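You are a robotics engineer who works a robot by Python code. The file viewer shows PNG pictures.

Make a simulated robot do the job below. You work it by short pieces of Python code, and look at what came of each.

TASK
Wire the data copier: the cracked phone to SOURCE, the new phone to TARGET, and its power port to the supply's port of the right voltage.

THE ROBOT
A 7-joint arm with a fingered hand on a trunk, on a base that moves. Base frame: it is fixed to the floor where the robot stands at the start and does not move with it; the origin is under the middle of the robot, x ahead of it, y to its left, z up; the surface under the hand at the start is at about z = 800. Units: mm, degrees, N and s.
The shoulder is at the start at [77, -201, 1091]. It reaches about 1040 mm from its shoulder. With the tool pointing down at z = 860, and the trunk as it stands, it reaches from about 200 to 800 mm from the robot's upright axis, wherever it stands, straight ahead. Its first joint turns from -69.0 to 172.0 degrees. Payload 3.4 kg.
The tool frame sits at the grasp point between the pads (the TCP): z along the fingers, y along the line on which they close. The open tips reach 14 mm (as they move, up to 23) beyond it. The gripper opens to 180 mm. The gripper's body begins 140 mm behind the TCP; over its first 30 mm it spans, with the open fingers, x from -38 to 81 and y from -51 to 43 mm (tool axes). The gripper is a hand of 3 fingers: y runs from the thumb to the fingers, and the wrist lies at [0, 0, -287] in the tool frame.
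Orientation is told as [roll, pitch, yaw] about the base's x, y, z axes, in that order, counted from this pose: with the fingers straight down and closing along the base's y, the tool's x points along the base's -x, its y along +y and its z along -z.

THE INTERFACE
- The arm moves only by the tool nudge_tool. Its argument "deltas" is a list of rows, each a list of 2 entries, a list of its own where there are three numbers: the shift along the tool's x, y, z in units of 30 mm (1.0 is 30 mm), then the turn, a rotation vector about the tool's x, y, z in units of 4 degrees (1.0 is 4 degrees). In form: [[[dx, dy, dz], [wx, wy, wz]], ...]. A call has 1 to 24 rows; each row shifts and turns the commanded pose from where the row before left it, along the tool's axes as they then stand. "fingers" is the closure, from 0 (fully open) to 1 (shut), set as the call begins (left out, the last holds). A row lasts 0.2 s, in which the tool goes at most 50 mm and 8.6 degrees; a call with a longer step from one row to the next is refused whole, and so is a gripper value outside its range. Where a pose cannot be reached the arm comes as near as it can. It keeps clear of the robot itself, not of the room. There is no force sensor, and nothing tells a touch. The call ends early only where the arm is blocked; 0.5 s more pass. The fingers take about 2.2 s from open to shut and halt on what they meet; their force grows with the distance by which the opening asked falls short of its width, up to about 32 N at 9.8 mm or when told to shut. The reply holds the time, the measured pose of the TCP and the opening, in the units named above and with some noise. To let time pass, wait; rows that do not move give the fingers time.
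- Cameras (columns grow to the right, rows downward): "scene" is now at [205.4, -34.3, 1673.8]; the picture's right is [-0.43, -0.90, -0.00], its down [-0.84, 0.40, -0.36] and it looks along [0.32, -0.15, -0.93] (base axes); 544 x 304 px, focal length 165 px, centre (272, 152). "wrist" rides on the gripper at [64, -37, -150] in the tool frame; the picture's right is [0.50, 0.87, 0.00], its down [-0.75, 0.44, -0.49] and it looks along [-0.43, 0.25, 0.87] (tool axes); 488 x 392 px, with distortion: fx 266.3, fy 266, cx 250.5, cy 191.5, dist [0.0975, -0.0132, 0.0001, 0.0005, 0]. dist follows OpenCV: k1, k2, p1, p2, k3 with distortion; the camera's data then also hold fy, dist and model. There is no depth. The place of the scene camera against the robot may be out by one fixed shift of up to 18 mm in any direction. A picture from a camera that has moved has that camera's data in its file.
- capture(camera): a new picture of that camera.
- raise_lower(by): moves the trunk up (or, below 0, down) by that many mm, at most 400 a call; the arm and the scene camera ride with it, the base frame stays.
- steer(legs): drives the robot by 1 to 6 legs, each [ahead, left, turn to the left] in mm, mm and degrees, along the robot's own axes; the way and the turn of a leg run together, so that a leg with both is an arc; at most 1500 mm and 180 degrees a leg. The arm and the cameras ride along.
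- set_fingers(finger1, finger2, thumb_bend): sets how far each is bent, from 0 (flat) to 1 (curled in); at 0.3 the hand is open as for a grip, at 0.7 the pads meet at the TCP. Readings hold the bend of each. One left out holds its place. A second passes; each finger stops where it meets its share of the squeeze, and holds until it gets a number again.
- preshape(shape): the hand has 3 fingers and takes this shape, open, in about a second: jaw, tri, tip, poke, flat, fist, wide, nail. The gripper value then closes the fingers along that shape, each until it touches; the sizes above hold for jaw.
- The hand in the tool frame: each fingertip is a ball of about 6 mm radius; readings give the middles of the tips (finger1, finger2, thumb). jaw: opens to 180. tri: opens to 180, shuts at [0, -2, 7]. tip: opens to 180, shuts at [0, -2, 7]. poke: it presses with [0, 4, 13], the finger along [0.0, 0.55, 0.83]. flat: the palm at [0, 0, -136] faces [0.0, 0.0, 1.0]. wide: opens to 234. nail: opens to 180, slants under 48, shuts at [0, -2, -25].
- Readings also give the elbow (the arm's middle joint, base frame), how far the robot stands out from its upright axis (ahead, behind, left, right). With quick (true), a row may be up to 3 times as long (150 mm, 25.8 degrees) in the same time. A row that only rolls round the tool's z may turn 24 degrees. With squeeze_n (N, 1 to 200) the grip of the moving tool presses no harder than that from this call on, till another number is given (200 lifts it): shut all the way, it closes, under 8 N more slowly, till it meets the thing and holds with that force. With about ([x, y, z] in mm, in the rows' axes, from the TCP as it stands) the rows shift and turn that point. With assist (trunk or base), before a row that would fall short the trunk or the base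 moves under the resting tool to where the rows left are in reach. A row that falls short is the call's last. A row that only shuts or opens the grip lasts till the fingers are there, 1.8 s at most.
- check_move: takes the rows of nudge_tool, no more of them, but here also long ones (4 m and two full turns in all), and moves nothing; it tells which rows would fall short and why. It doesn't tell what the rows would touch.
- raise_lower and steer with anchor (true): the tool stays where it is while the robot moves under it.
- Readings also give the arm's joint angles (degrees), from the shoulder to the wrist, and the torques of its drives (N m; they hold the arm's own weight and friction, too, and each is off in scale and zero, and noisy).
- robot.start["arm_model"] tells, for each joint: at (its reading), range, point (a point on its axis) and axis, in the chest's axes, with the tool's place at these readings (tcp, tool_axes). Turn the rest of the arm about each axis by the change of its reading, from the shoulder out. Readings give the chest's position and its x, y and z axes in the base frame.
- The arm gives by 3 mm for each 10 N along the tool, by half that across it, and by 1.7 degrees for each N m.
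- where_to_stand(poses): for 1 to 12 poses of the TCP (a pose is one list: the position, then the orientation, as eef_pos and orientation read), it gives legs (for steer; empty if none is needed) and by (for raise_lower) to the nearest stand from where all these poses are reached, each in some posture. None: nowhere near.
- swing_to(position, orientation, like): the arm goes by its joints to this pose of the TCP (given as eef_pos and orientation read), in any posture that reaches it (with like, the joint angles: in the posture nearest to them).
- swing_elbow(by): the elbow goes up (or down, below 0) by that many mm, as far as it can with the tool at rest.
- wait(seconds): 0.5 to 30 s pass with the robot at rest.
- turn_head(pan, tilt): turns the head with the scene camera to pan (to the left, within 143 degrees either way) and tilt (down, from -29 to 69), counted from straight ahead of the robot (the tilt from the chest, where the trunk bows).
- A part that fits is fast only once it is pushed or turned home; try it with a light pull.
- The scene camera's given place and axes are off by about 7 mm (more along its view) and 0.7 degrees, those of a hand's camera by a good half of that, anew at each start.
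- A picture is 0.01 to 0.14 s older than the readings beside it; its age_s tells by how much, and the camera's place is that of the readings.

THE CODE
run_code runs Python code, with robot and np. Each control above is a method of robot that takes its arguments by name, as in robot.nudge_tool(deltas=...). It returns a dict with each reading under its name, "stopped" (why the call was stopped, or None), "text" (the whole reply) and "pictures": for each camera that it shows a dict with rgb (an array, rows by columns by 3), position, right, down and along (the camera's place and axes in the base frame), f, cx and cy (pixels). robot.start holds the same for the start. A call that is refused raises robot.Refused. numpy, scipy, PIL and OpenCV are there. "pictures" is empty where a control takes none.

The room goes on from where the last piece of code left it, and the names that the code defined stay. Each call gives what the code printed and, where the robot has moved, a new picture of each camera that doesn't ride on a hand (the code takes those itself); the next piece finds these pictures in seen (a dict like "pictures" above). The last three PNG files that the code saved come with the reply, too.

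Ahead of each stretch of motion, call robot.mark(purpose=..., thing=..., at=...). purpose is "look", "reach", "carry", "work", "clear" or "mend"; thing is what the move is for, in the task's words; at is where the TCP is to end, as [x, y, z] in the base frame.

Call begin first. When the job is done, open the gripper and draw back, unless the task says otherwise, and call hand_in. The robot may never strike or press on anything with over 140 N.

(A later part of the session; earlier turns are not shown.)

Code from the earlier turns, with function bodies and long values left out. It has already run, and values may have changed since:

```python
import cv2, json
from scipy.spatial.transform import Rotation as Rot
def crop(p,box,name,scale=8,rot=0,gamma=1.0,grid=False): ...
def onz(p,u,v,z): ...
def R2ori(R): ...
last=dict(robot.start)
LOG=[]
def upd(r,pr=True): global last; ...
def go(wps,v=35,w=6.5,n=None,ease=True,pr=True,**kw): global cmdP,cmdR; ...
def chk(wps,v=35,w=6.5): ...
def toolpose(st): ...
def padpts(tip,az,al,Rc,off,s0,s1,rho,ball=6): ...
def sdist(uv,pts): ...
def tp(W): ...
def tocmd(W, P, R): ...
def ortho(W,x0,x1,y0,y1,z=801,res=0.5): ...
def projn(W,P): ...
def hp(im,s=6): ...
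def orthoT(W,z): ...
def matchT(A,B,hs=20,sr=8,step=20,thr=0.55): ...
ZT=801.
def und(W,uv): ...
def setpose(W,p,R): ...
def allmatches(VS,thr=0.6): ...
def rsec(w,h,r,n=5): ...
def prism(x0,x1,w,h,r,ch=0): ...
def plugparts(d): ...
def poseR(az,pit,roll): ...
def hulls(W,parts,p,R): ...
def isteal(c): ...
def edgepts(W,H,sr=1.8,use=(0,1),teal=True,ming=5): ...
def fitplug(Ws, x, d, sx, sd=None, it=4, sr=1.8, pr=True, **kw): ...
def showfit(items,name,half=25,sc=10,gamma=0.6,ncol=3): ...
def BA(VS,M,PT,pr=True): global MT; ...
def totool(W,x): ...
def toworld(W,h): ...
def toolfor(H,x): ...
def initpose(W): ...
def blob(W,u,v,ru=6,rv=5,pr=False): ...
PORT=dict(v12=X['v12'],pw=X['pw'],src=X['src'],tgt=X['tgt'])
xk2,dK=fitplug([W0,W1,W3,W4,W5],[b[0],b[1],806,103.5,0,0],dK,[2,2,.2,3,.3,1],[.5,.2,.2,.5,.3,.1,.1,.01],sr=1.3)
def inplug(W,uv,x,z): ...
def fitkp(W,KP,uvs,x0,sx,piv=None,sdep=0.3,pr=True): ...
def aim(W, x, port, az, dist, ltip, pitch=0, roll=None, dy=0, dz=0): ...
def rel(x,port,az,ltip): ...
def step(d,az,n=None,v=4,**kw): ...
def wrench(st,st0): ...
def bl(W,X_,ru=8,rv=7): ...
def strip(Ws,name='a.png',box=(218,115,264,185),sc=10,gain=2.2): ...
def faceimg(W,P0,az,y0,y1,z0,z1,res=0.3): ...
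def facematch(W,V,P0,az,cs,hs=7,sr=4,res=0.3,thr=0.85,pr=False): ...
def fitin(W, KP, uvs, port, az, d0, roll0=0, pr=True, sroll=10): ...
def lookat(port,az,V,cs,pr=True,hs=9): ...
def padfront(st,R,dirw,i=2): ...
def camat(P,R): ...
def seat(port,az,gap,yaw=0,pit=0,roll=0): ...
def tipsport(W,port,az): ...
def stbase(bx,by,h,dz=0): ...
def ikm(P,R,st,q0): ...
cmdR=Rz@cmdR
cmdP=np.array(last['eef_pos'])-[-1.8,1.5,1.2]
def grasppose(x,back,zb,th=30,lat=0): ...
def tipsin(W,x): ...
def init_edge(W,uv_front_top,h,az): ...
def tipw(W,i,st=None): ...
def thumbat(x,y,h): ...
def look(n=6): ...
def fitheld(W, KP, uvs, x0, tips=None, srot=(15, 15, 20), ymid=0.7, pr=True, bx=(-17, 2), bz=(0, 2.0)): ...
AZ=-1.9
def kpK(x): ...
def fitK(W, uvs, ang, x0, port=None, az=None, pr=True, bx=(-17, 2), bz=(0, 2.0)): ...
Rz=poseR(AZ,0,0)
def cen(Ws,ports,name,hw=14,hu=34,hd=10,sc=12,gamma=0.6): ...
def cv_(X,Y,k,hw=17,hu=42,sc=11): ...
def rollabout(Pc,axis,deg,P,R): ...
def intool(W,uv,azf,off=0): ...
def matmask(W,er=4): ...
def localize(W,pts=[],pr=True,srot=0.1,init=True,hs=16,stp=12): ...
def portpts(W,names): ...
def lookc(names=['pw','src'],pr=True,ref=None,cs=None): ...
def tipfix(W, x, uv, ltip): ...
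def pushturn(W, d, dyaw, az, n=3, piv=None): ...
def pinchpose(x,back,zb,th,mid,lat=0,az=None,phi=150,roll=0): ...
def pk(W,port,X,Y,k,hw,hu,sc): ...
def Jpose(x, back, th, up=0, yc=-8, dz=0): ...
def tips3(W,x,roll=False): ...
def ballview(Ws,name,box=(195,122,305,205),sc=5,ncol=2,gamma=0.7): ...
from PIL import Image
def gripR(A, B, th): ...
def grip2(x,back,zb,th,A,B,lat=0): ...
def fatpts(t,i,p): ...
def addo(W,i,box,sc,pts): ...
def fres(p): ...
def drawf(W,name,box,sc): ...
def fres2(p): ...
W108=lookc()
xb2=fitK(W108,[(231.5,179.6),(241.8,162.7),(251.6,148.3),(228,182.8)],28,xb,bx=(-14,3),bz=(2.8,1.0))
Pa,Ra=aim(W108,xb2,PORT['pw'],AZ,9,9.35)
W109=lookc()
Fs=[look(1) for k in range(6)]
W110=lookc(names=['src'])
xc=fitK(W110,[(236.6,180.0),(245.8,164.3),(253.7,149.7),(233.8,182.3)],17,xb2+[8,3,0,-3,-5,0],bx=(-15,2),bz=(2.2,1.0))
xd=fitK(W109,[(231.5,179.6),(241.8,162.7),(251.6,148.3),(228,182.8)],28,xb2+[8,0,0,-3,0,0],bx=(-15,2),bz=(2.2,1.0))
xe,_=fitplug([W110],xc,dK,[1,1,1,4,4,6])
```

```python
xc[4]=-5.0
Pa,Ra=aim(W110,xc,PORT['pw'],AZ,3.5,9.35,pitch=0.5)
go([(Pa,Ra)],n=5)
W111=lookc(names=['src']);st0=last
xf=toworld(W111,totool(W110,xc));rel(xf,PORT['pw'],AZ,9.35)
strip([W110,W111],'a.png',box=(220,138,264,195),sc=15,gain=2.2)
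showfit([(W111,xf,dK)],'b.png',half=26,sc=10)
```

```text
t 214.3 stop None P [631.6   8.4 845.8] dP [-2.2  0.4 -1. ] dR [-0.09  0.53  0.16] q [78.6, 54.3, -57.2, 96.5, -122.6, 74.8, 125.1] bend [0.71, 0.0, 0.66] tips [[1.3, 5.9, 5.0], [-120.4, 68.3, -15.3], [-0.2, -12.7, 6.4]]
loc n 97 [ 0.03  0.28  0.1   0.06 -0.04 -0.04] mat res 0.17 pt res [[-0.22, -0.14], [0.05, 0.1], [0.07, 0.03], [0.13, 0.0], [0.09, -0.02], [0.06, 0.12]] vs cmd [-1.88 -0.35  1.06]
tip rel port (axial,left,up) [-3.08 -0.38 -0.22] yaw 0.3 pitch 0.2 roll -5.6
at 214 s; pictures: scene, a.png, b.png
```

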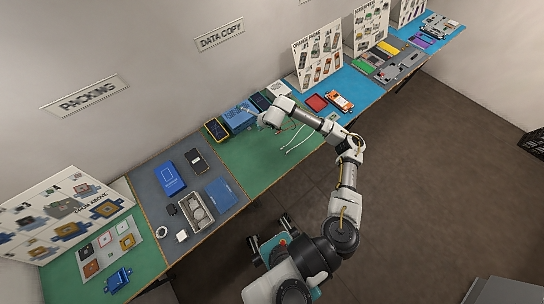

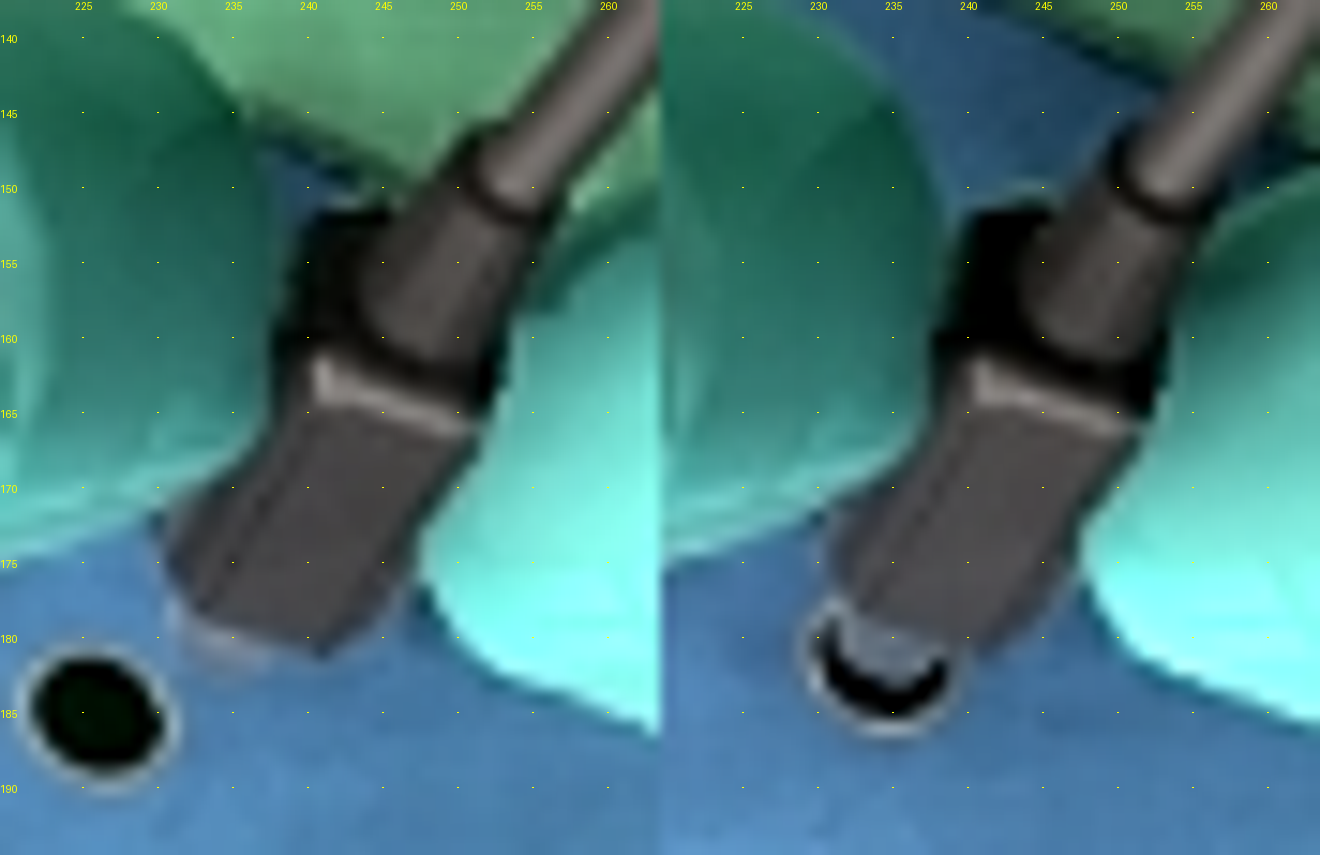

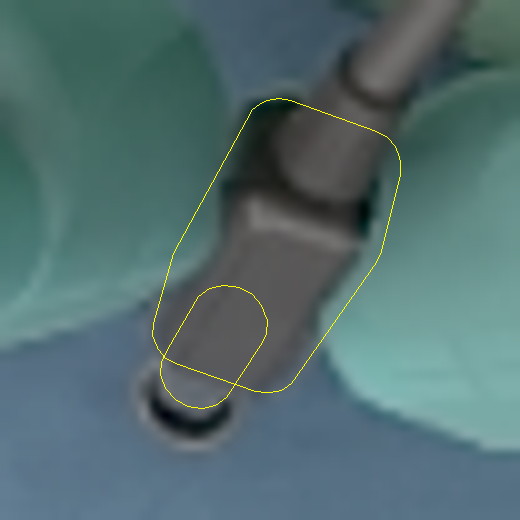

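```python
robot.mark(purpose='work',thing='push the power plug into 12 V IN',at=list(map(float,cmdP+Rz@[13,0,0])))
step([5.5,0.2,0.3],AZ,n=4)
print('F',Rz.T@wrench(last,st0))
W112=lookc(names=['src'])
xf=toworld(W112,totool(W110,xc));rel(xf,PORT['pw'],AZ,9.35)
strip([W111,W112],'a.png',box=(220,138,264,195),sc=15,gain=2.2)
```

```text
t 215.4 stop None P [635.8   9.1 847. ] dP [-3.5   1.08 -0.1 ] dR [-0.16  0.54  0.  ] q [78.8, 53.7, -57.3, 95.5, -122.8, 74.8, 124.7] bend [0.7, 0.0, 0.66] tips [[2.6, 6.3, 6.4], [-120.4, 68.3, -15.3], [-0.2, -12.7, 6.4]]
F [3.07 0.24 0.05]
loc n 75 [-0.23  0.43 -0.13 -0.03 -0.13 -0.05] mat res 0.2 pt res [[-0.13, -0.13], [0.01, 0.1], [0.06, -0.02], [0.08, -0.01], [0.0, -0.01], [0.02, 0.14]] vs cmd [-3.22 -0.78  0.71]
tip rel port (axial,left,up) [ 1.1  -0.82 -0.16] yaw -0.1 pitch 0.4 roll -5.8
at 215 s; pictures: scene, a.png
```

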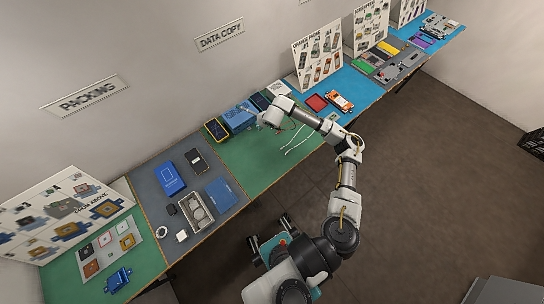

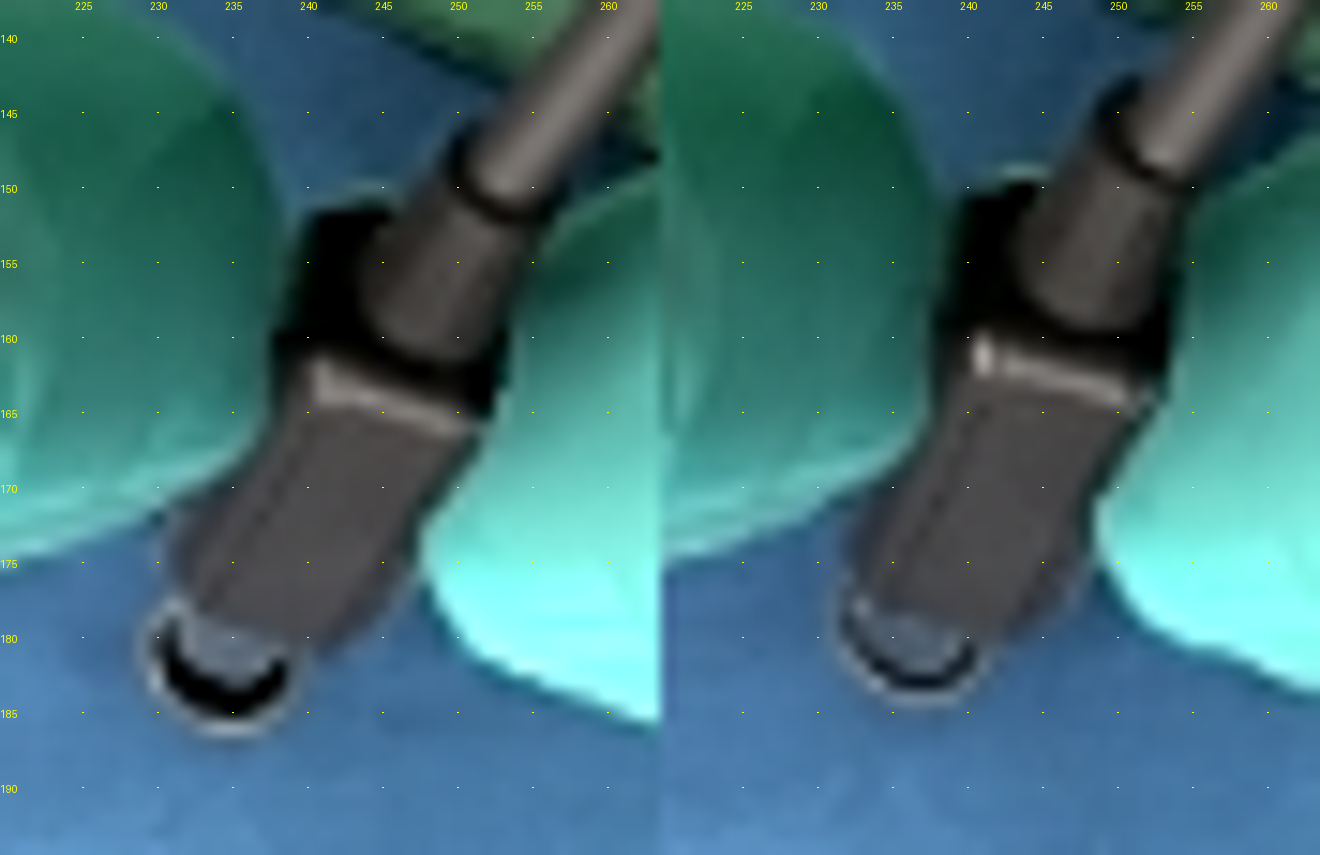

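```python
xg=fitK(W112,[(238.2,179.0),(245.8,162.3),(252.6,146.8),(235.8,182.6)],15,xf,port=PORT['pw'],az=AZ);rel(xg,PORT['pw'],AZ,9.35)
xg0=fitK(W111,[(236.6,180.0),(245.8,164.3),(253.7,149.7),(233.8,182.3)],17,xf,port=PORT['pw'],az=AZ);rel(xg0,PORT['pw'],AZ,9.35)
```

```text
plug [650.81   3.36 840.68   1.24   2.29  -6.94] res [ 0.01  0.    0.45  0.26 -0.37 -0.2  -0.4  -0.2 ] balls [array([-11.8,   9.9,   2.1]), array([-12.8,  -9.2,   1.5])] gap [ 9.54 -0.19 -0.03]
tip rel port (axial,left,up) [-0.2   0.18 -0.  ] yaw 3.1 pitch 2.3 roll -6.9
plug [647.96   3.49 840.78  -1.39   1.17  -5.1 ] res [ 0.31 -0.3   0.47  0.37 -0.47 -0.21 -0.01  0.3 ] balls [array([-13.4,   9.1,   3.4]), array([-13.7,  -9.5,   1.5])] gap [12.39  0.18  0.04]
tip rel port (axial,left,up) [-3.04 -0.21 -0.08] yaw 0.5 pitch 1.2 roll -5.1
at 215 s; pictures: none, as the robot has not moved
```

```python
step([4.5,1.5,0.0],AZ,n=3)
print('F',Rz.T@wrench(last,st0))
W113=lookc(names=['src'])
strip([W112,W113],'a.png',box=(220,132,264,190),sc=15,gain=2.2)
```

```text
t 216.4 stop None P [640.9  12.7 845.7] dP [-2.95  3.33 -1.4 ] dR [-0.07  0.63  0.06] q [79.0, 52.9, -57.3, 94.7, -123.0, 74.9, 124.6] bend [0.7, 0.0, 0.66] tips [[5.1, 5.4, 5.7], [-120.4, 68.3, -15.3], [-0.2, -12.7, 6.4]]
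F [4.11 0.9  0.85]
loc n 62 [-0.28  0.52 -0.11 -0.03 -0.15 -0.07] mat res 0.18 pt res [[-0.08, -0.1], [-0.03, 0.15], [0.02, -0.02], [0.09, -0.0], [0.06, -0.02], [0.06, 0.13]] vs cmd [-3.73  0.03  1.01]
at 216 s; pictures: scene, a.png
```

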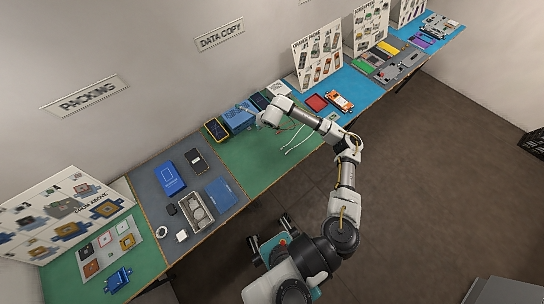

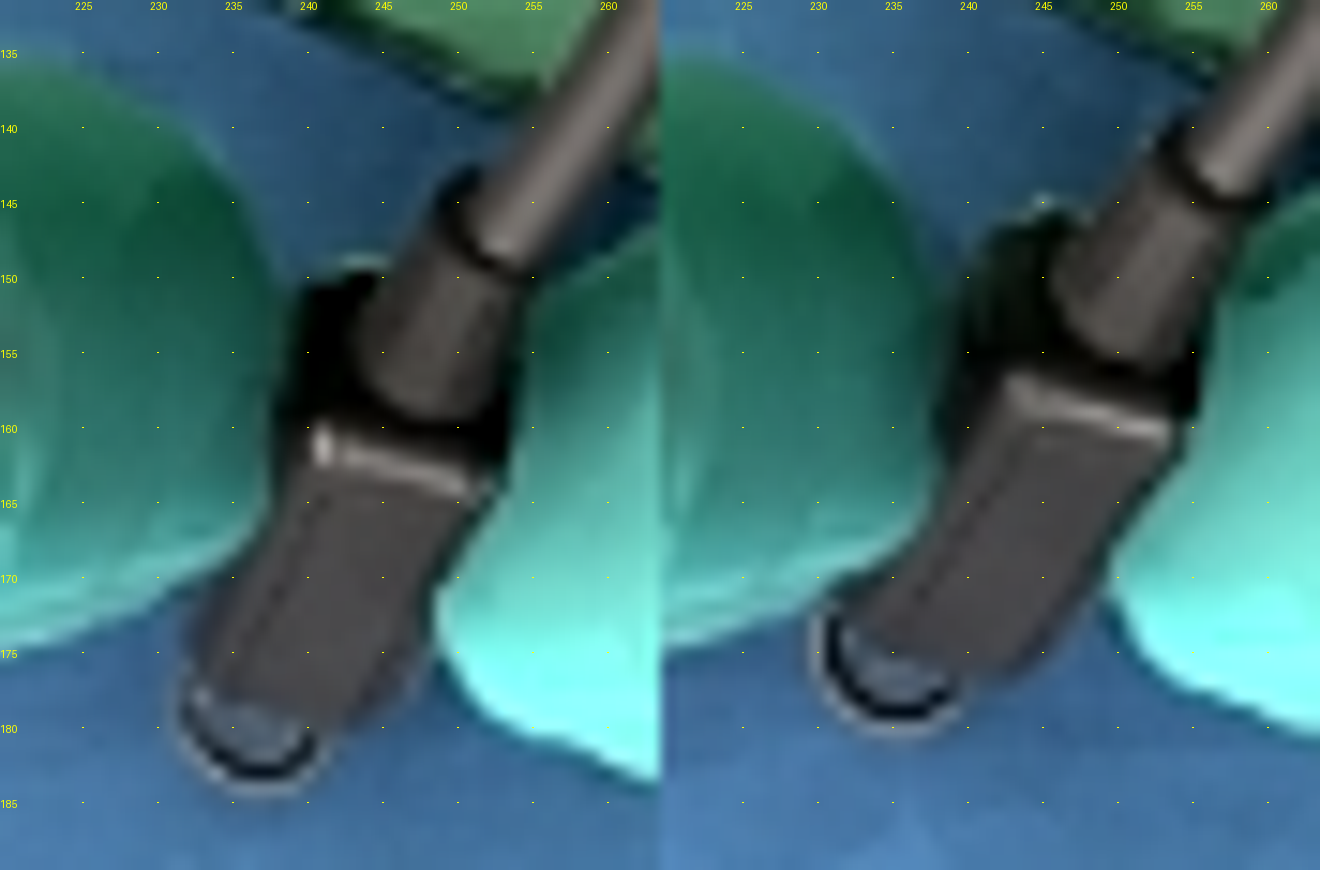

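```python
upd(robot.wait(seconds=1.5));print('F',Rz.T@wrench(last,st0))
W114=lookc(names=['src'])
xh=fitK(W113,[(237.5,175.6),(248,158.8),(256.2,142.8),(234.3,178.6)],17,xg,port=PORT['pw'],az=AZ);rel(xh,PORT['pw'],AZ,9.35)
strip([W113,W114],'a.png',box=(220,132,264,190),sc=15,gain=2.2)
```

```text
t 217.9 stop None P [640.9  13.  845.9] dP [-2.95  3.63 -1.2 ] dR [-0.16  0.54  0.  ] q [79.0, 52.9, -57.3, 94.8, -123.0, 75.0, 124.7] bend [0.7, 0.0, 0.66] tips [[5.1, 5.4, 5.7], [-120.4, 68.3, -15.3], [-0.2, -12.7, 6.4]]
F [3.69 1.28 0.6 ]
loc n 63 [-0.16  0.39 -0.05 -0.   -0.1  -0.06] mat res 0.19 pt res [[-0.07, -0.08], [-0.01, 0.14], [0.05, -0.06], [0.07, -0.05], [0.07, -0.01], [0.09, 0.13]] vs cmd [-3.64  0.4   1.09]
plug [650.88   4.07 840.68  -2.93   2.6   -7.46] res [ 0.19 -0.32  0.42  0.1  -0.4   0.01 -0.51 -0.03] balls [array([-11.1,  10.1,   1.6]), array([-8.2, -8.6,  1.7])] gap [ 9.49 -0.2  -0.08]
tip rel port (axial,left,up) [-0.14  0.22  0.05] yaw -1.0 pitch 2.6 roll -7.5
at 218 s; pictures: scene, a.png
```

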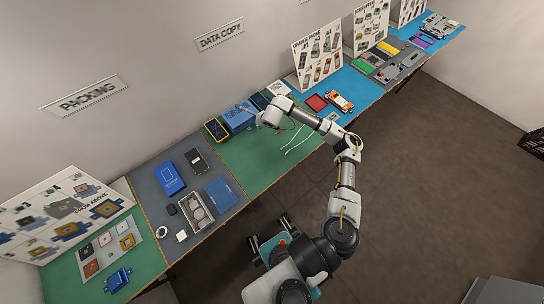

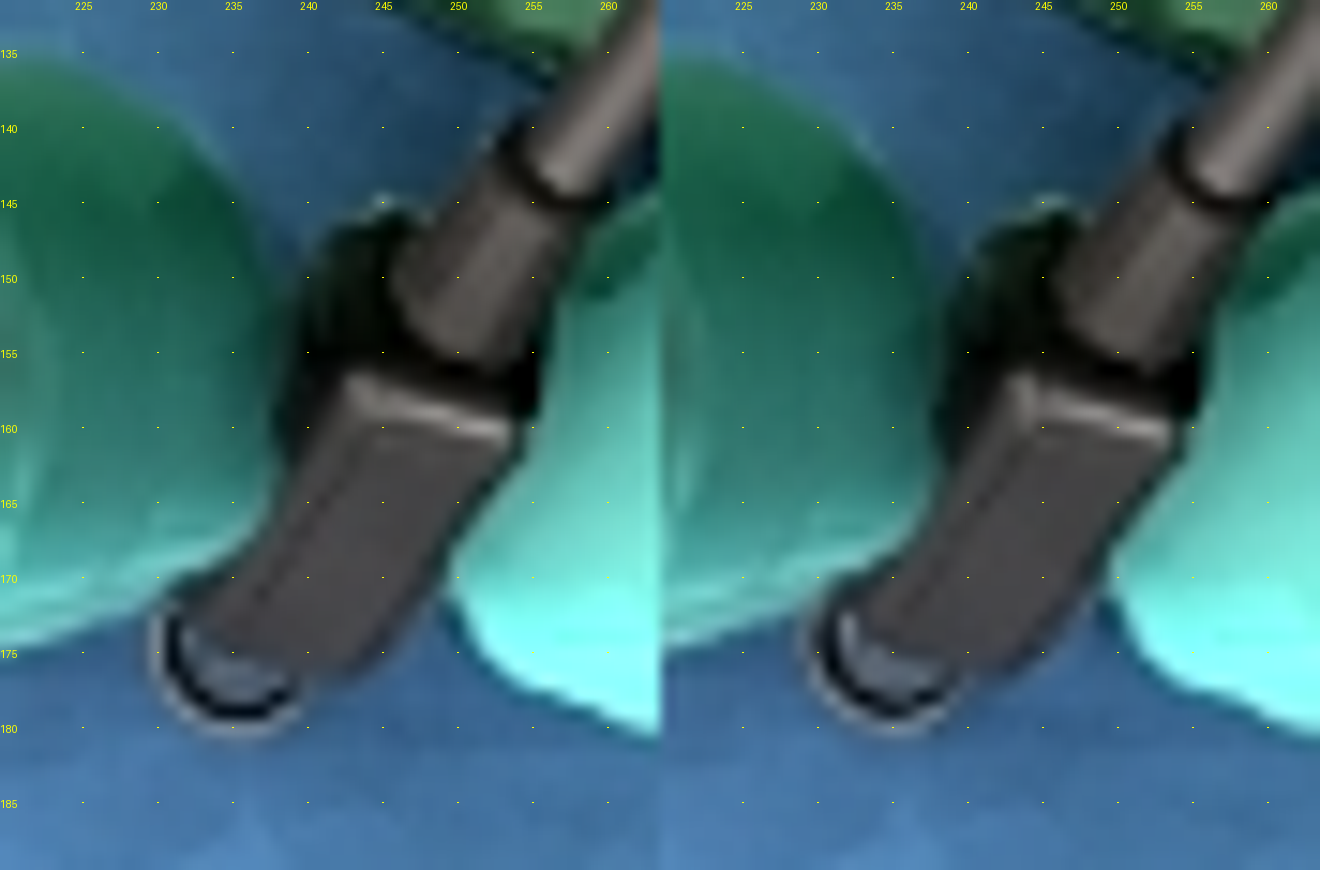

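```python
def faceview(W,port,az,half=6,res=0.04,dx=0):
    R=poseR(az,0,0);g=np.arange(-half,half,res);Y,Z=np.meshgrid(-g,-g)
    X=port+Y[...,None]*R[:,1]+Z[...,None]*R[:,2]+dx*R[:,0];uv=projn(W,X.reshape(-1,3)).reshape(len(g),len(g),2).astype(np.float32)
    return cv2.remap(W['rgb'].astype(np.float32),uv[...,0],uv[...,1],cv2.INTER_LANCZOS4)
def fv(Ws,port,az,name,half=6,res=0.04,gain=2.0,circ=(2.65,),rect=None):
    T=[]
    for W in Ws:
        a=np.clip(faceview(W,port,az,half,res)*gain,0,255).astype(np.uint8).copy();c=int(half/res)
        for r in circ:
            for t in np.radians(np.arange(0,360,15)): cv2.circle(a,(int(c+r/res*np.cos(t)),int(c+r/res*np.sin(t))),1,(255,255,0),-1)
        if rect: cv2.rectangle(a,(int(c-rect[0]/2/res),int(c-rect[1]/2/res)),(int(c+rect[0]/2/res),int(c+rect[1]/2/res)),(255,255,0),1)
        T.append(a)
    Image.fromarray(np.hstack(T)).save(name)
W114b=look(16);W114b.update({k:W114[k] for k in('position','right','down','along')})
fv([W110,W111,W112,W113,W114b],PORT['pw'],AZ,'a.png')
for W in[W110,W111,W112,W113,W114b]:
    a=faceview(W,PORT['pw'],AZ,6,0.25).mean(2);print('vert',a[4:24,23:26].mean(1).round().astype(int));print('horz',a[20:23,4:45].mean(0).round().astype(int))
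```

```text
vert [68 68 69 72 76 77 70 55 36 19  7  5  7 11 14 15 14 12 11 11]
horz [68 68 68 69 73 76 72 58 38 19  8  5  8 11 13 13 13 12 12 12 12 12 13 14
 14 13 13 13 12 10 10 17 33 57 77 87 86 79 72 70 71]
vert [61 59 60 63 65 64 56 43 28 16  7  2  2  7 17 33 48 57 61 61]
horz [59 57 56 56 59 59 55 43 27 11  2  3 14 29 42 49 53 54 53 53 55 58 60 59
 58 57 54 47 36 26 22 24 34 47 58 64 63 60 57 57 58]
vert [56 54 55 60 64 63 52 36 25 25 33 43 50 51 50 49 51 54 56 56]
horz [55 54 52 53 57 60 55 41 26 22 32 48 59 60 54 50 50 52 53 54 54 53 53 52
 51 50 50 51 54 57 56 52 48 46 50 55 58 58 55 53 52]
vert [61 60 61 64 66 62 50 33 21 20 30 42 51 53 53 54 56 56 52 46]
horz [50 49 48 49 51 51 47 37 27 26 34 45 52 53 51 51 52 54 55 55 55 55 54 50
 46 45 48 51 46 34 23 22 35 56 69 68 57 48 46 51 58]
vert [57 55 56 60 65 65 55 39 23 17 23 38 51 59 60 58 57 57 56 51]
horz [49 48 47 49 52 53 48 40 34 35 43 53 59 60 58 56 56 56 55 55 57 57 55 52
 51 54 57 53 43 31 21 21 30 42 52 56 55 52 52 57 64]
at 218 s; pictures: a.png
```

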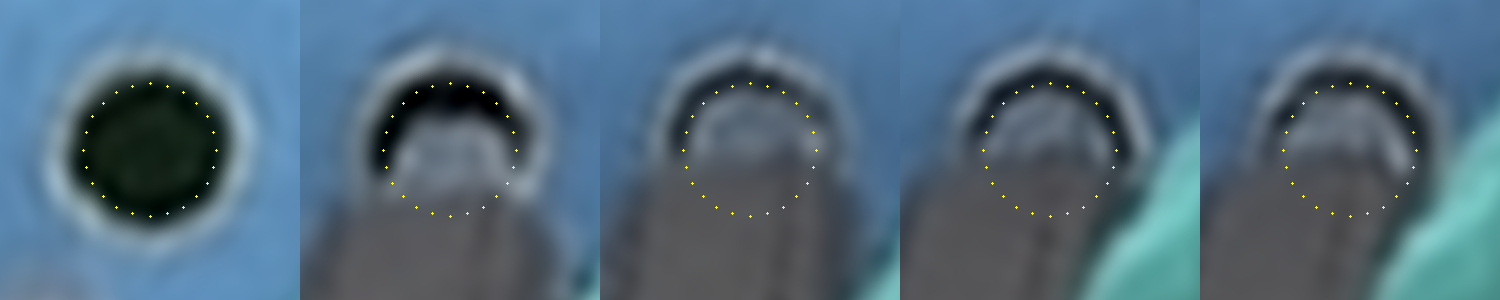

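```python
off=tp(W114)[0]-cmdP
Pn,Rn=rollabout(PORT['pw']-off,Rz[:,0],9,cmdP,cmdR)
go([(Pn,Rn)],n=5);print('F',Rz.T@wrench(last,st0))
W115=lookc(names=['src'])
strip([W114,W115],'a.png',box=(220,132,264,190),sc=15,gain=2.2);fv([W114b,W115],PORT['pw'],AZ,'b.png')
```

```text
t 219.3 stop None P [641.7   8.9 847.5] dP [-2.11  0.72 -0.4 ] dR [-0.28  0.29 -0.19] q [76.6, 55.2, -55.3, 91.7, -114.8, 69.1, 122.9] bend [0.7, 0.0, 0.66] tips [[6.4, 5.9, 6.3], [-120.4, 68.3, -15.3], [-0.2, -12.7, 6.4]]
F [2.88 1.7  0.68]
loc n 80 [-0.19  0.68 -0.03  0.01 -0.16 -0.09] mat res 0.19 pt res [[-0.11, -0.12], [0.1, 0.06], [0.11, -0.07], [0.09, -0.03], [0.07, -0.05], [0.03, 0.06]] vs cmd [-2.94 -0.3   0.96]
at 219 s; pictures: scene, a.png, b.png
```

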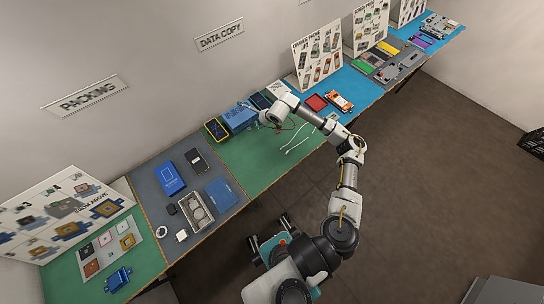

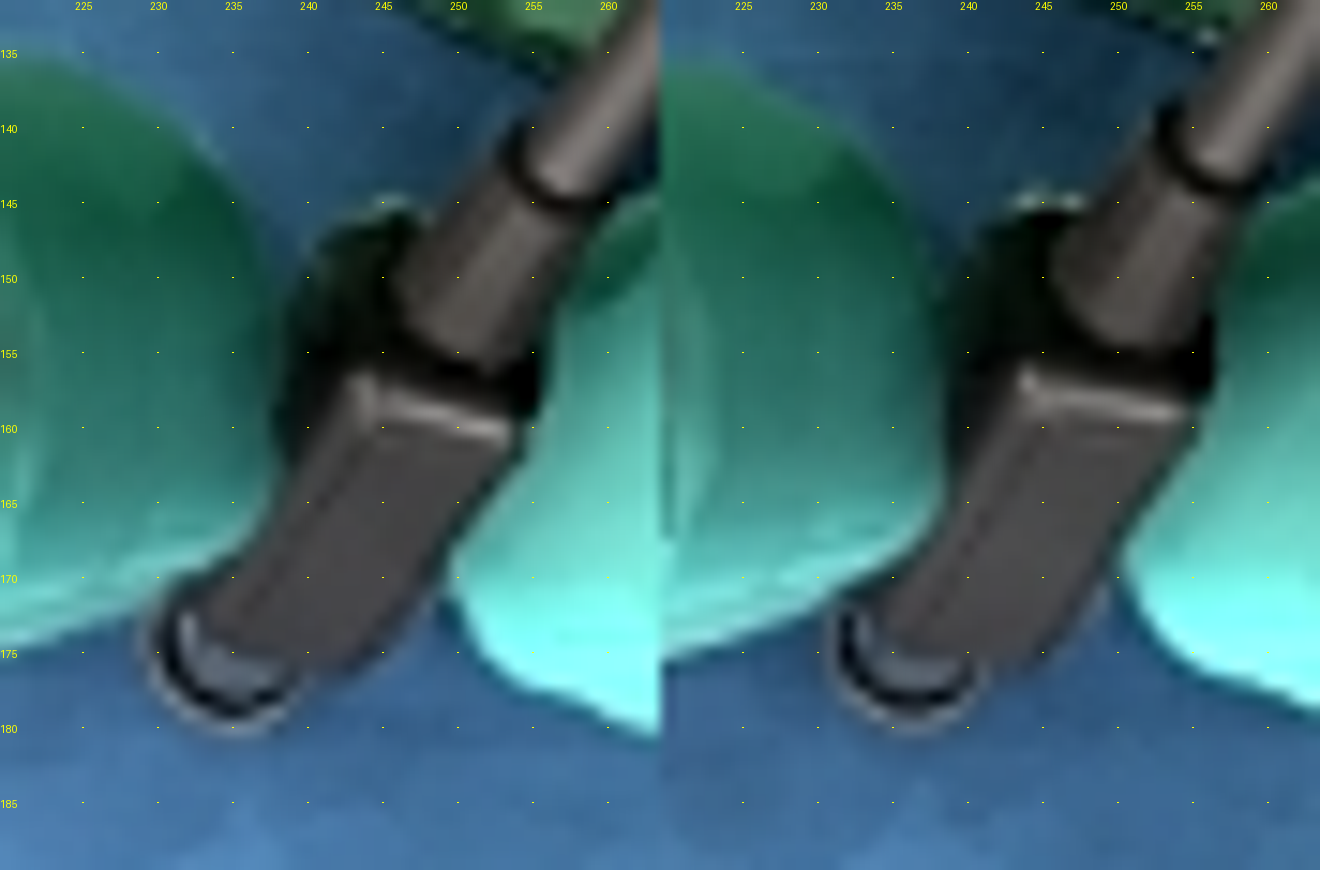

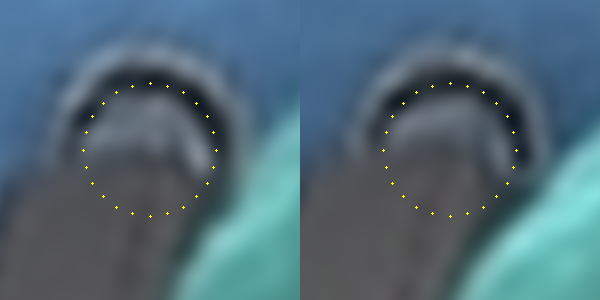

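```python
xi=fitK(W115,[(238.6,174.8),(248.8,158.0),(256,141.8),(235.5,177.6)],9,xh,port=PORT['pw'],az=AZ);rel(xi,PORT['pw'],AZ,9.35)
showfit([(W112,xg,dK),(W113,xh,dK),(W115,xi,dK)],'b.png',half=26,sc=10)
print(cmdP,Rz.T@(tp(W115)[0]-PORT['pw']),Rz.T@(tp(W114)[0]-PORT['pw']))
for l in LOG[-8:]: print(l['clock'],l['joint torques'],l['grip_width'])
```

```text
plug [650.39   3.76 840.72  -2.4    1.95  -5.64] res [ 0.49 -0.27  0.49  0.22 -0.53 -0.08 -0.4   0.12] balls [array([-10.3,  10.9,   1.7]), array([-7.1, -8.5,  0.6])] gap [ 9.97  0.03 -0.01]
tip rel port (axial,left,up) [-0.62 -0.02 -0.01] yaw -0.5 pitch 1.9 roll -5.6
[643.81   8.18 847.9 ] [-19.62   3.86   7.81] [-20.34   5.73   7.14]
211.3 [22.01, 4.85, 10.16, 0.71, 0.71, -0.38, 0.18] 4.8
212.2 [21.36, 4.59, 9.9, 0.71, 0.75, -0.4, 0.3] 4.5
212.9 [21.77, 4.82, 9.6, 1.56, 0.8, -0.4, 0.34] 4.7
214.3 [21.05, 5.16, 9.6, 0.46, 0.48, -0.45, 0.3] 4.7
215.4 [22.66, 4.3, 9.71, 0.51, 0.12, -1.11, 0.27] 4.6
216.4 [23.15, 3.28, 10.43, 0.92, 0.1, -1.51, 0.32] 4.7
217.9 [22.69, 3.67, 10.25, 0.86, 0.3, -1.47, 0.27] 4.7
219.3 [21.46, 4.21, 10.44, 1.28, 0.6, -1.38, 0.19] 4.7
at 219 s; pictures: b.png
```

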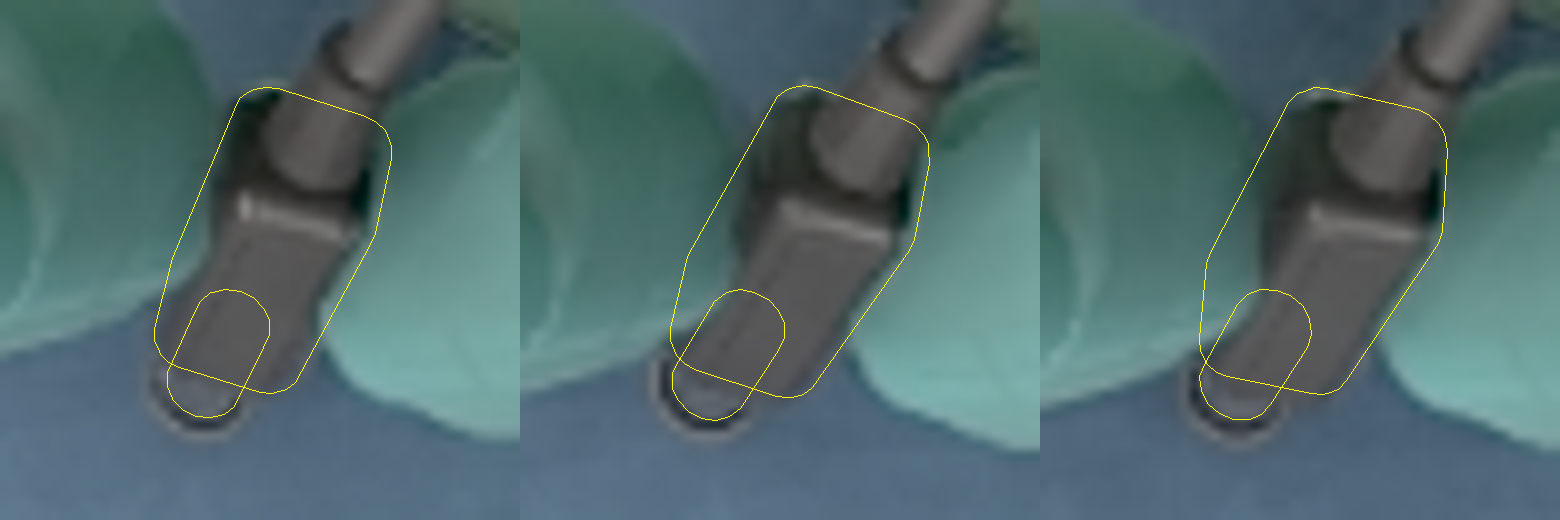

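```python
robot.mark(purpose='mend',thing='power plug: firmer squeeze',at=list(map(float,cmdP+Rz@[-8,0,0])))
step([-8,0,0],AZ,n=3,squeeze_n=200)
W116=lookc(names=['src'])
upd(robot.set_fingers(finger1=0.9,thumb_bend=0.9))
upd(robot.wait(seconds=0.6))
Fs=[look(1) for k in range(6)]
strip(Fs,'b.png',box=(205,125,275,200),sc=4,gain=1.8)
W117=lookc(names=['src']);st0=last
strip([W116,W117],'a.png',box=(220,132,264,190),sc=15,gain=2.2)
```

```text
t 220.4 stop None P [634.5  10.5 847.5] dP [-1.32  2.05 -0.4 ] dR [-0.15  0.15 -0.07] q [76.1, 56.3, -55.1, 93.3, -114.6, 69.0, 123.5] bend [0.7, 0.0, 0.66] tips [[5.1, 6.1, 6.6], [-120.4, 68.3, -15.3], [-0.2, -12.7, 6.4]]
loc n 121 [-0.47  0.79 -0.16 -0.08 -0.21 -0.1 ] mat res 0.16 pt res [[-0.03, -0.04], [0.03, 0.06], [0.08, -0.01], [0.08, 0.03], [0.09, 0.0], [0.11, 0.18]] vs cmd [-1.13  0.38  1.34]
t 221.2 stop None P [634.4  10.1 847.2] dP [-1.42  1.65 -0.7 ] dR [-0.13  0.24 -0.07] q [76.1, 56.3, -55.1, 93.3, -114.5, 69.0, 123.5] bend [0.72, 0.0, 0.68] tips [[-5.1, 10.1, 3.6], [-120.4, 68.3, -15.3], [-0.3, -8.4, 6.3]]
t 222.0 stop None P [634.4  10.1 847.2] dP [-1.42  1.65 -0.7 ] dR [-0.13  0.24 -0.07] q [76.1, 56.3, -55.1, 93.3, -114.5, 69.0, 123.5] bend [0.72, 0.0, 0.74] tips [[-4.0, 7.5, 3.2], [-120.4, 68.3, -15.3], [0.5, -2.1, 4.9]]
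loc n 143 [-0.15  0.47 -0.08 -0.01 -0.11 -0.06] mat res 0.2 pt res [[-0.09, -0.11], [0.12, -0.1], [0.18, 0.05], [0.14, 0.01], [0.07, -0.07], [0.06, 0.03]] vs cmd [-1.92 -0.17  1.13]
at 222 s; pictures: scene, b.png, a.png
```

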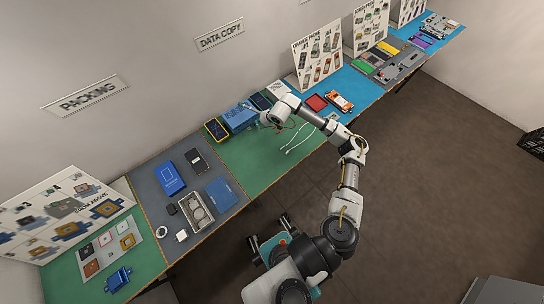

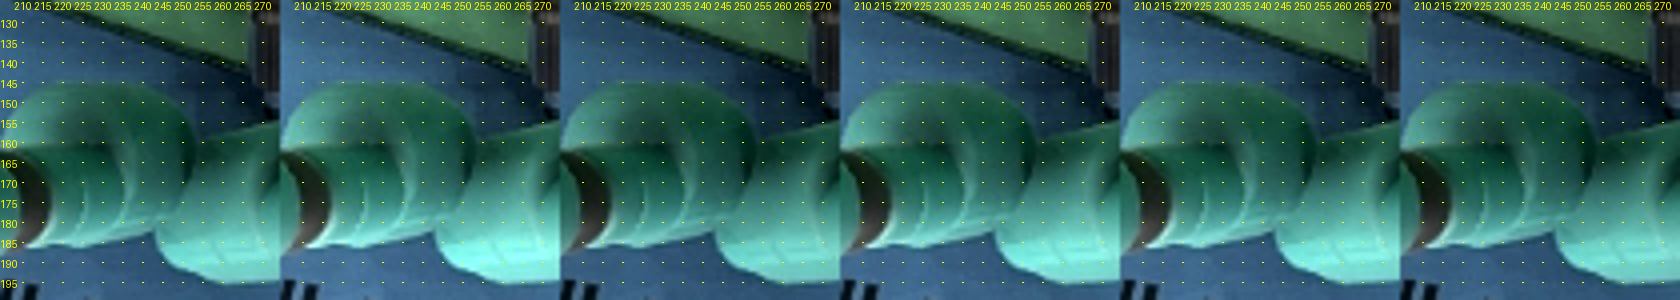

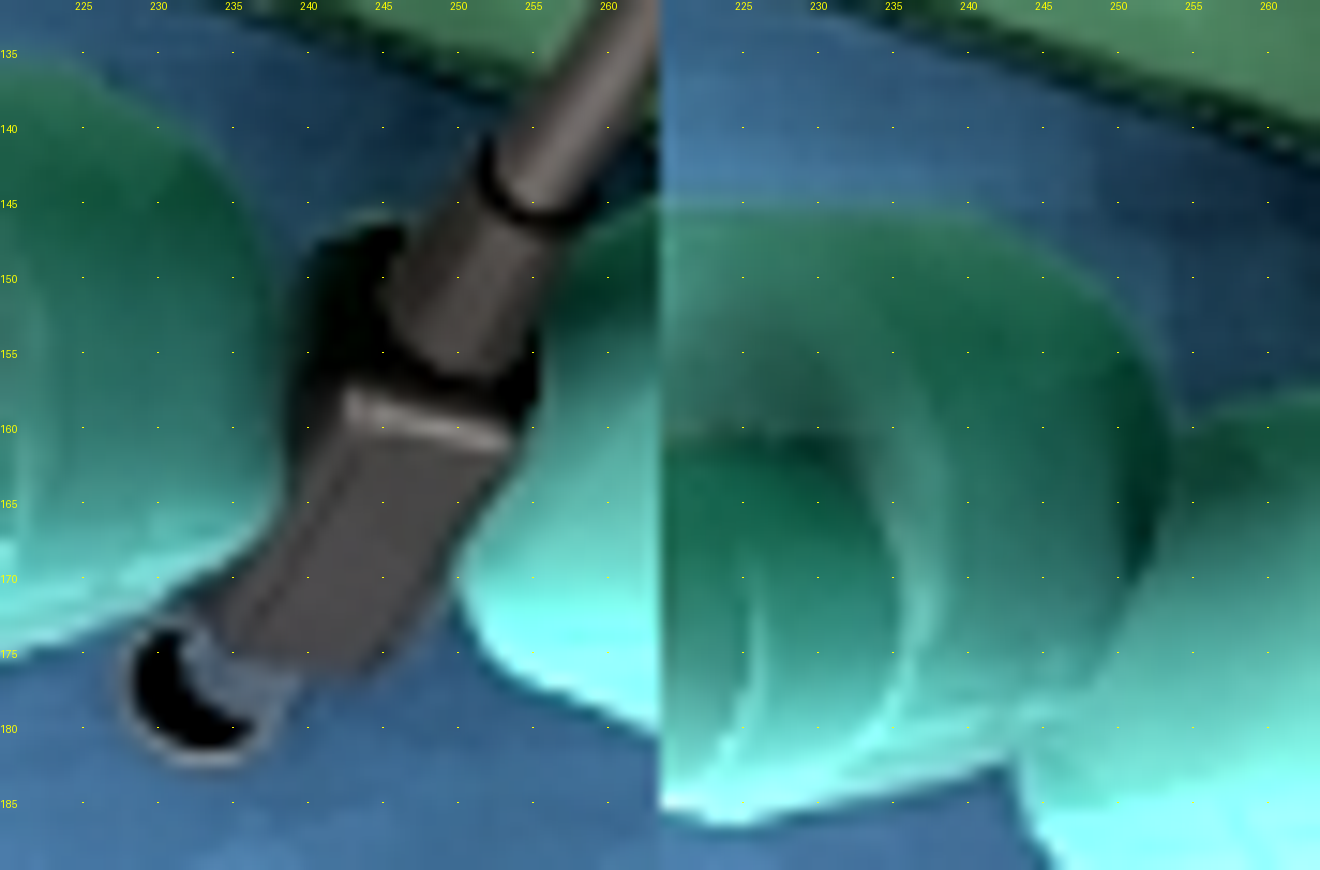

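```python
upd(robot.set_fingers(finger1=0.66,thumb_bend=0.66))
W118=lookc(names=['src'])
Image.fromarray(W118['rgb'].astype(np.uint8)).resize((1464,1176),Image.LANCZOS).save('b.png')
crop(W118,(230,85,310,175),'a.png',scale=11,gamma=0.7,grid=True)
```

```text
t 223.1 stop None P [634.4  10.2 847.2] dP [-1.42  1.75 -0.7 ] dR [-0.13  0.24 -0.07] q [76.1, 56.3, -55.1, 93.3, -114.5, 69.0, 123.5] bend [0.66, 0.0, 0.66] tips [[13.4, 6.8, 6.7], [-120.4, 68.3, -15.3], [-0.4, -15.3, 7.2]]
loc n 95 [-0.3   0.54 -0.09 -0.05 -0.14 -0.07] mat res 0.16 pt res [[-0.05, -0.03], [0.02, 0.02], [0.05, 0.03], [0.12, 0.0], [0.05, -0.01], [0.09, 0.13]] vs cmd [-1.78 -0.02  1.06]
at 223 s; pictures: scene, b.png, a.png
```

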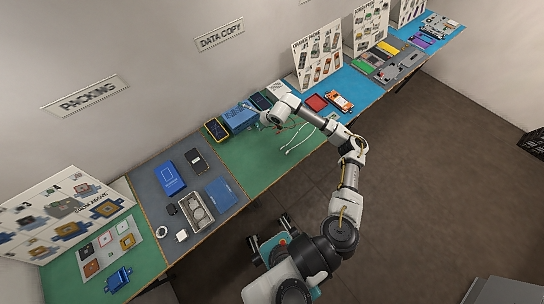

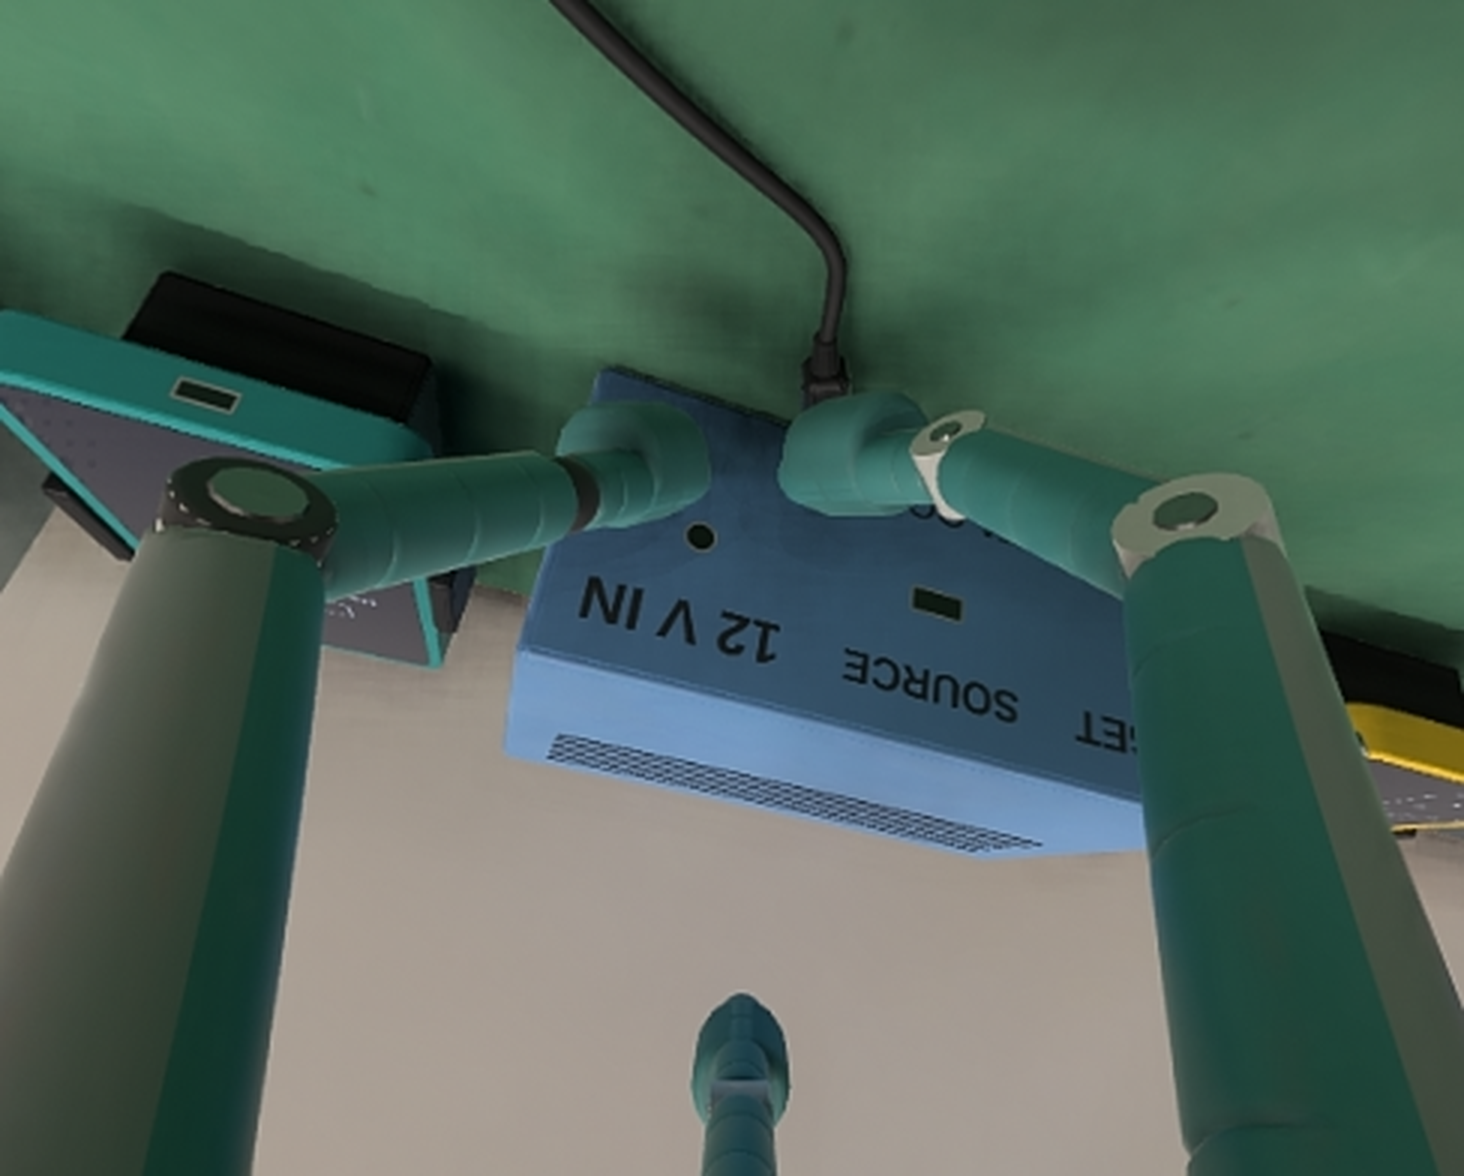

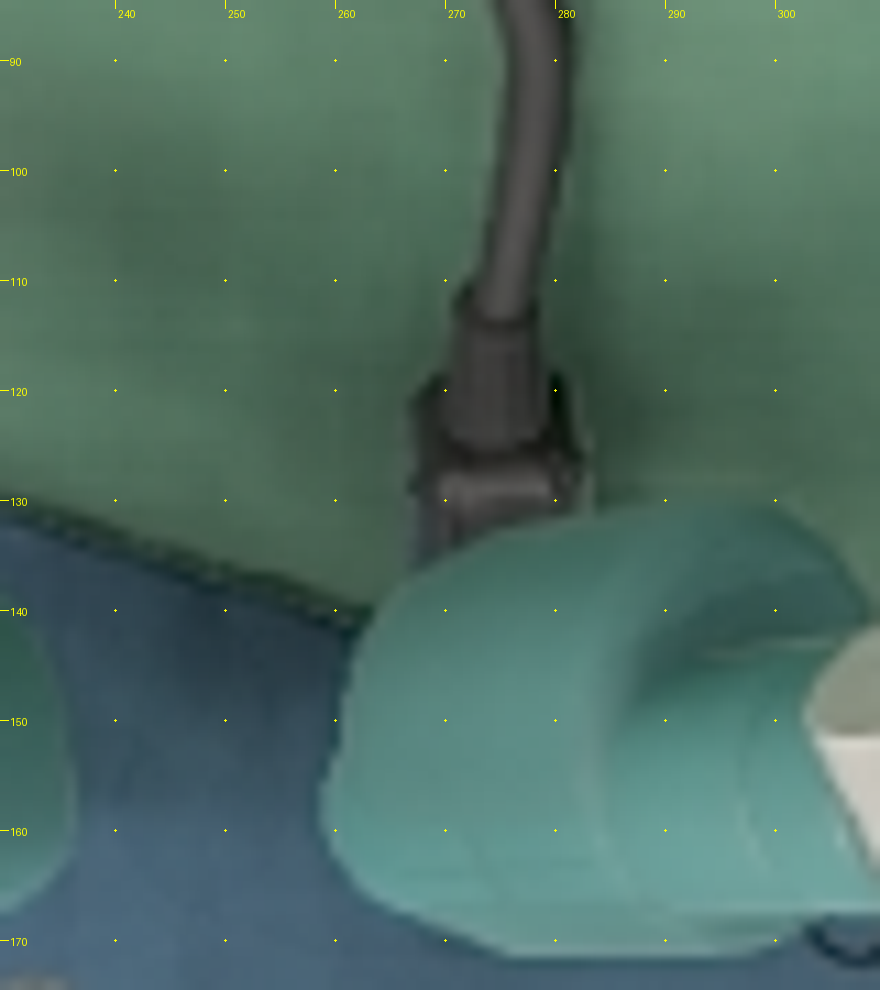

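```python
a=onz(W118,274.5,128.6,ZT+9.7);b=onz(W118,274.6,111.5,ZT+5);az=np.degrees(np.arctan2(*(a-b)[1::-1]));print(a,b,az,np.linalg.norm((a-b)[:2]))
x=np.r_[a[:2]+21.03*np.array([np.cos(np.radians(az)),np.sin(np.radians(az))]),806,az,0,0];print(x)
A_,B_=np.array([0,-9.8,7.0]),np.array([8.5,4.9,7.0])
Pg,Rg=grip2(x,25.5,22,30,A_,B_);print(Pg,np.degrees(Rot.from_matrix(Rg@cmdR.T).magnitude()))
Pc,Rc=tocmd(W118,Pg,Rg)
for s_ in np.linspace(0,1,5):
    P_=cmdP+(Pc-cmdP)*s_;R_=Rot.from_rotvec(Rot.from_matrix(Rc@cmdR.T).as_rotvec()*s_).as_matrix()@cmdR
    print((P_+R_@[-120,69,-15]).round(),(P_+R_@[-95,55,-30]).round(),(P_+R_@[0,-15,7]).round(),(P_+R_@[13,7,7]).round())
chk([(Pc,Rc)])
```

```text
[633.29  20.56 810.7 ] [623.23  16.27 806.  ] 23.081919940991366 10.940262941242933
[652.64  28.8  806.    23.08   0.     0.  ]
[629.36  18.88 831.55] 11.768255187392459
[731.  49. 941.] [700.  40. 936.] [638.  -6. 840.] [631.  18. 836.]
[731.  52. 936.] [700.  42. 931.] [637.  -3. 835.] [629.  21. 832.]
[730.  55. 931.] [700.  44. 926.] [636.   0. 830.] [627.  24. 828.]
[730.  58. 925.] [700.  46. 922.] [635.   3. 825.] [626.  27. 824.]
[729.  60. 920.] [700.  48. 917.] [634.   6. 820.] [624.  29. 820.]
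every row is in reach
fingertips at the last pose, as now bent (base frame): [[622.0, 31.0, 820.0], [728.0, 62.0, 919.0], [632.0, 7.0, 820.0]]
at 223 s; pictures: scene
```

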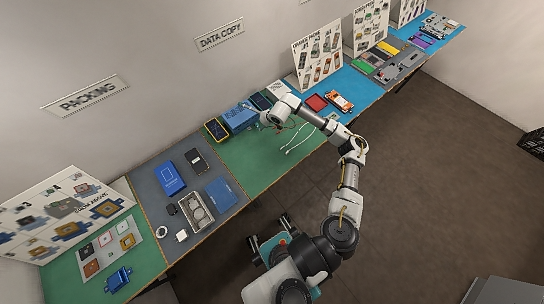

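```python
Pg,Rg=grip2(x,25.5,19,30,A_,B_);Pc,Rc=tocmd(W118,Pg,Rg)
robot.mark(purpose='reach',thing='power plug for the copier',at=list(map(float,Pg-[0,0,11])))
go([(Pc,Rc)],v=10,w=4,squeeze_n=14)
W119=lookc(names=['src'])
x,_=fitplug([W119],x,dK,[1.5,1.5,0.3,6,2,5]);showfit([(W119,x,dK)],'b.png',half=30,sc=12);tips3(W119,x)
strip([W119],'a.png',box=(220,115,275,180),sc=14,gain=2.5);print(projn(W119,kpK(x)[0]))
```

```text
t 224.7 stop None P [629.7  20.2 826.7] dP [-1.45  1.3  -0.79] dR [-0.25  0.19 -0.12] q [73.6, 54.9, -53.4, 84.2, -100.7, 68.7, 108.7] bend [0.66, 0.0, 0.66] tips [[13.4, 6.8, 6.7], [-120.4, 68.3, -15.3], [-0.4, -15.3, 7.2]]
loc n 107 [-0.88  0.93 -0.23 -0.2  -0.28 -0.16] mat res 0.23 pt res [[0.03, -0.02], [0.19, 0.01], [0.24, -0.09], [0.23, -0.01], [0.24, 0.01], [0.28, 0.19]] vs cmd [-1.69 -0.4   0.73]
pose [653.28  28.09 805.98  21.45  -0.93  -1.32] dims [20.27 10.05 10.    2.22  9.35  5.28  5.3   2.65] n [63] rms 0.56
f1,f2,thumb in plug frame [[-29.3, 12.3, 11.6], [79.2, 1.8, 113.0], [-27.6, -13.7, 11.8]] over mat [ 17.1 116.7  17.2]
[[247.39 171.97]
 [248.13 155.32]
 [248.43 139.84]
 [246.99 175.83]]
at 225 s; pictures: scene, b.png, a.png
```

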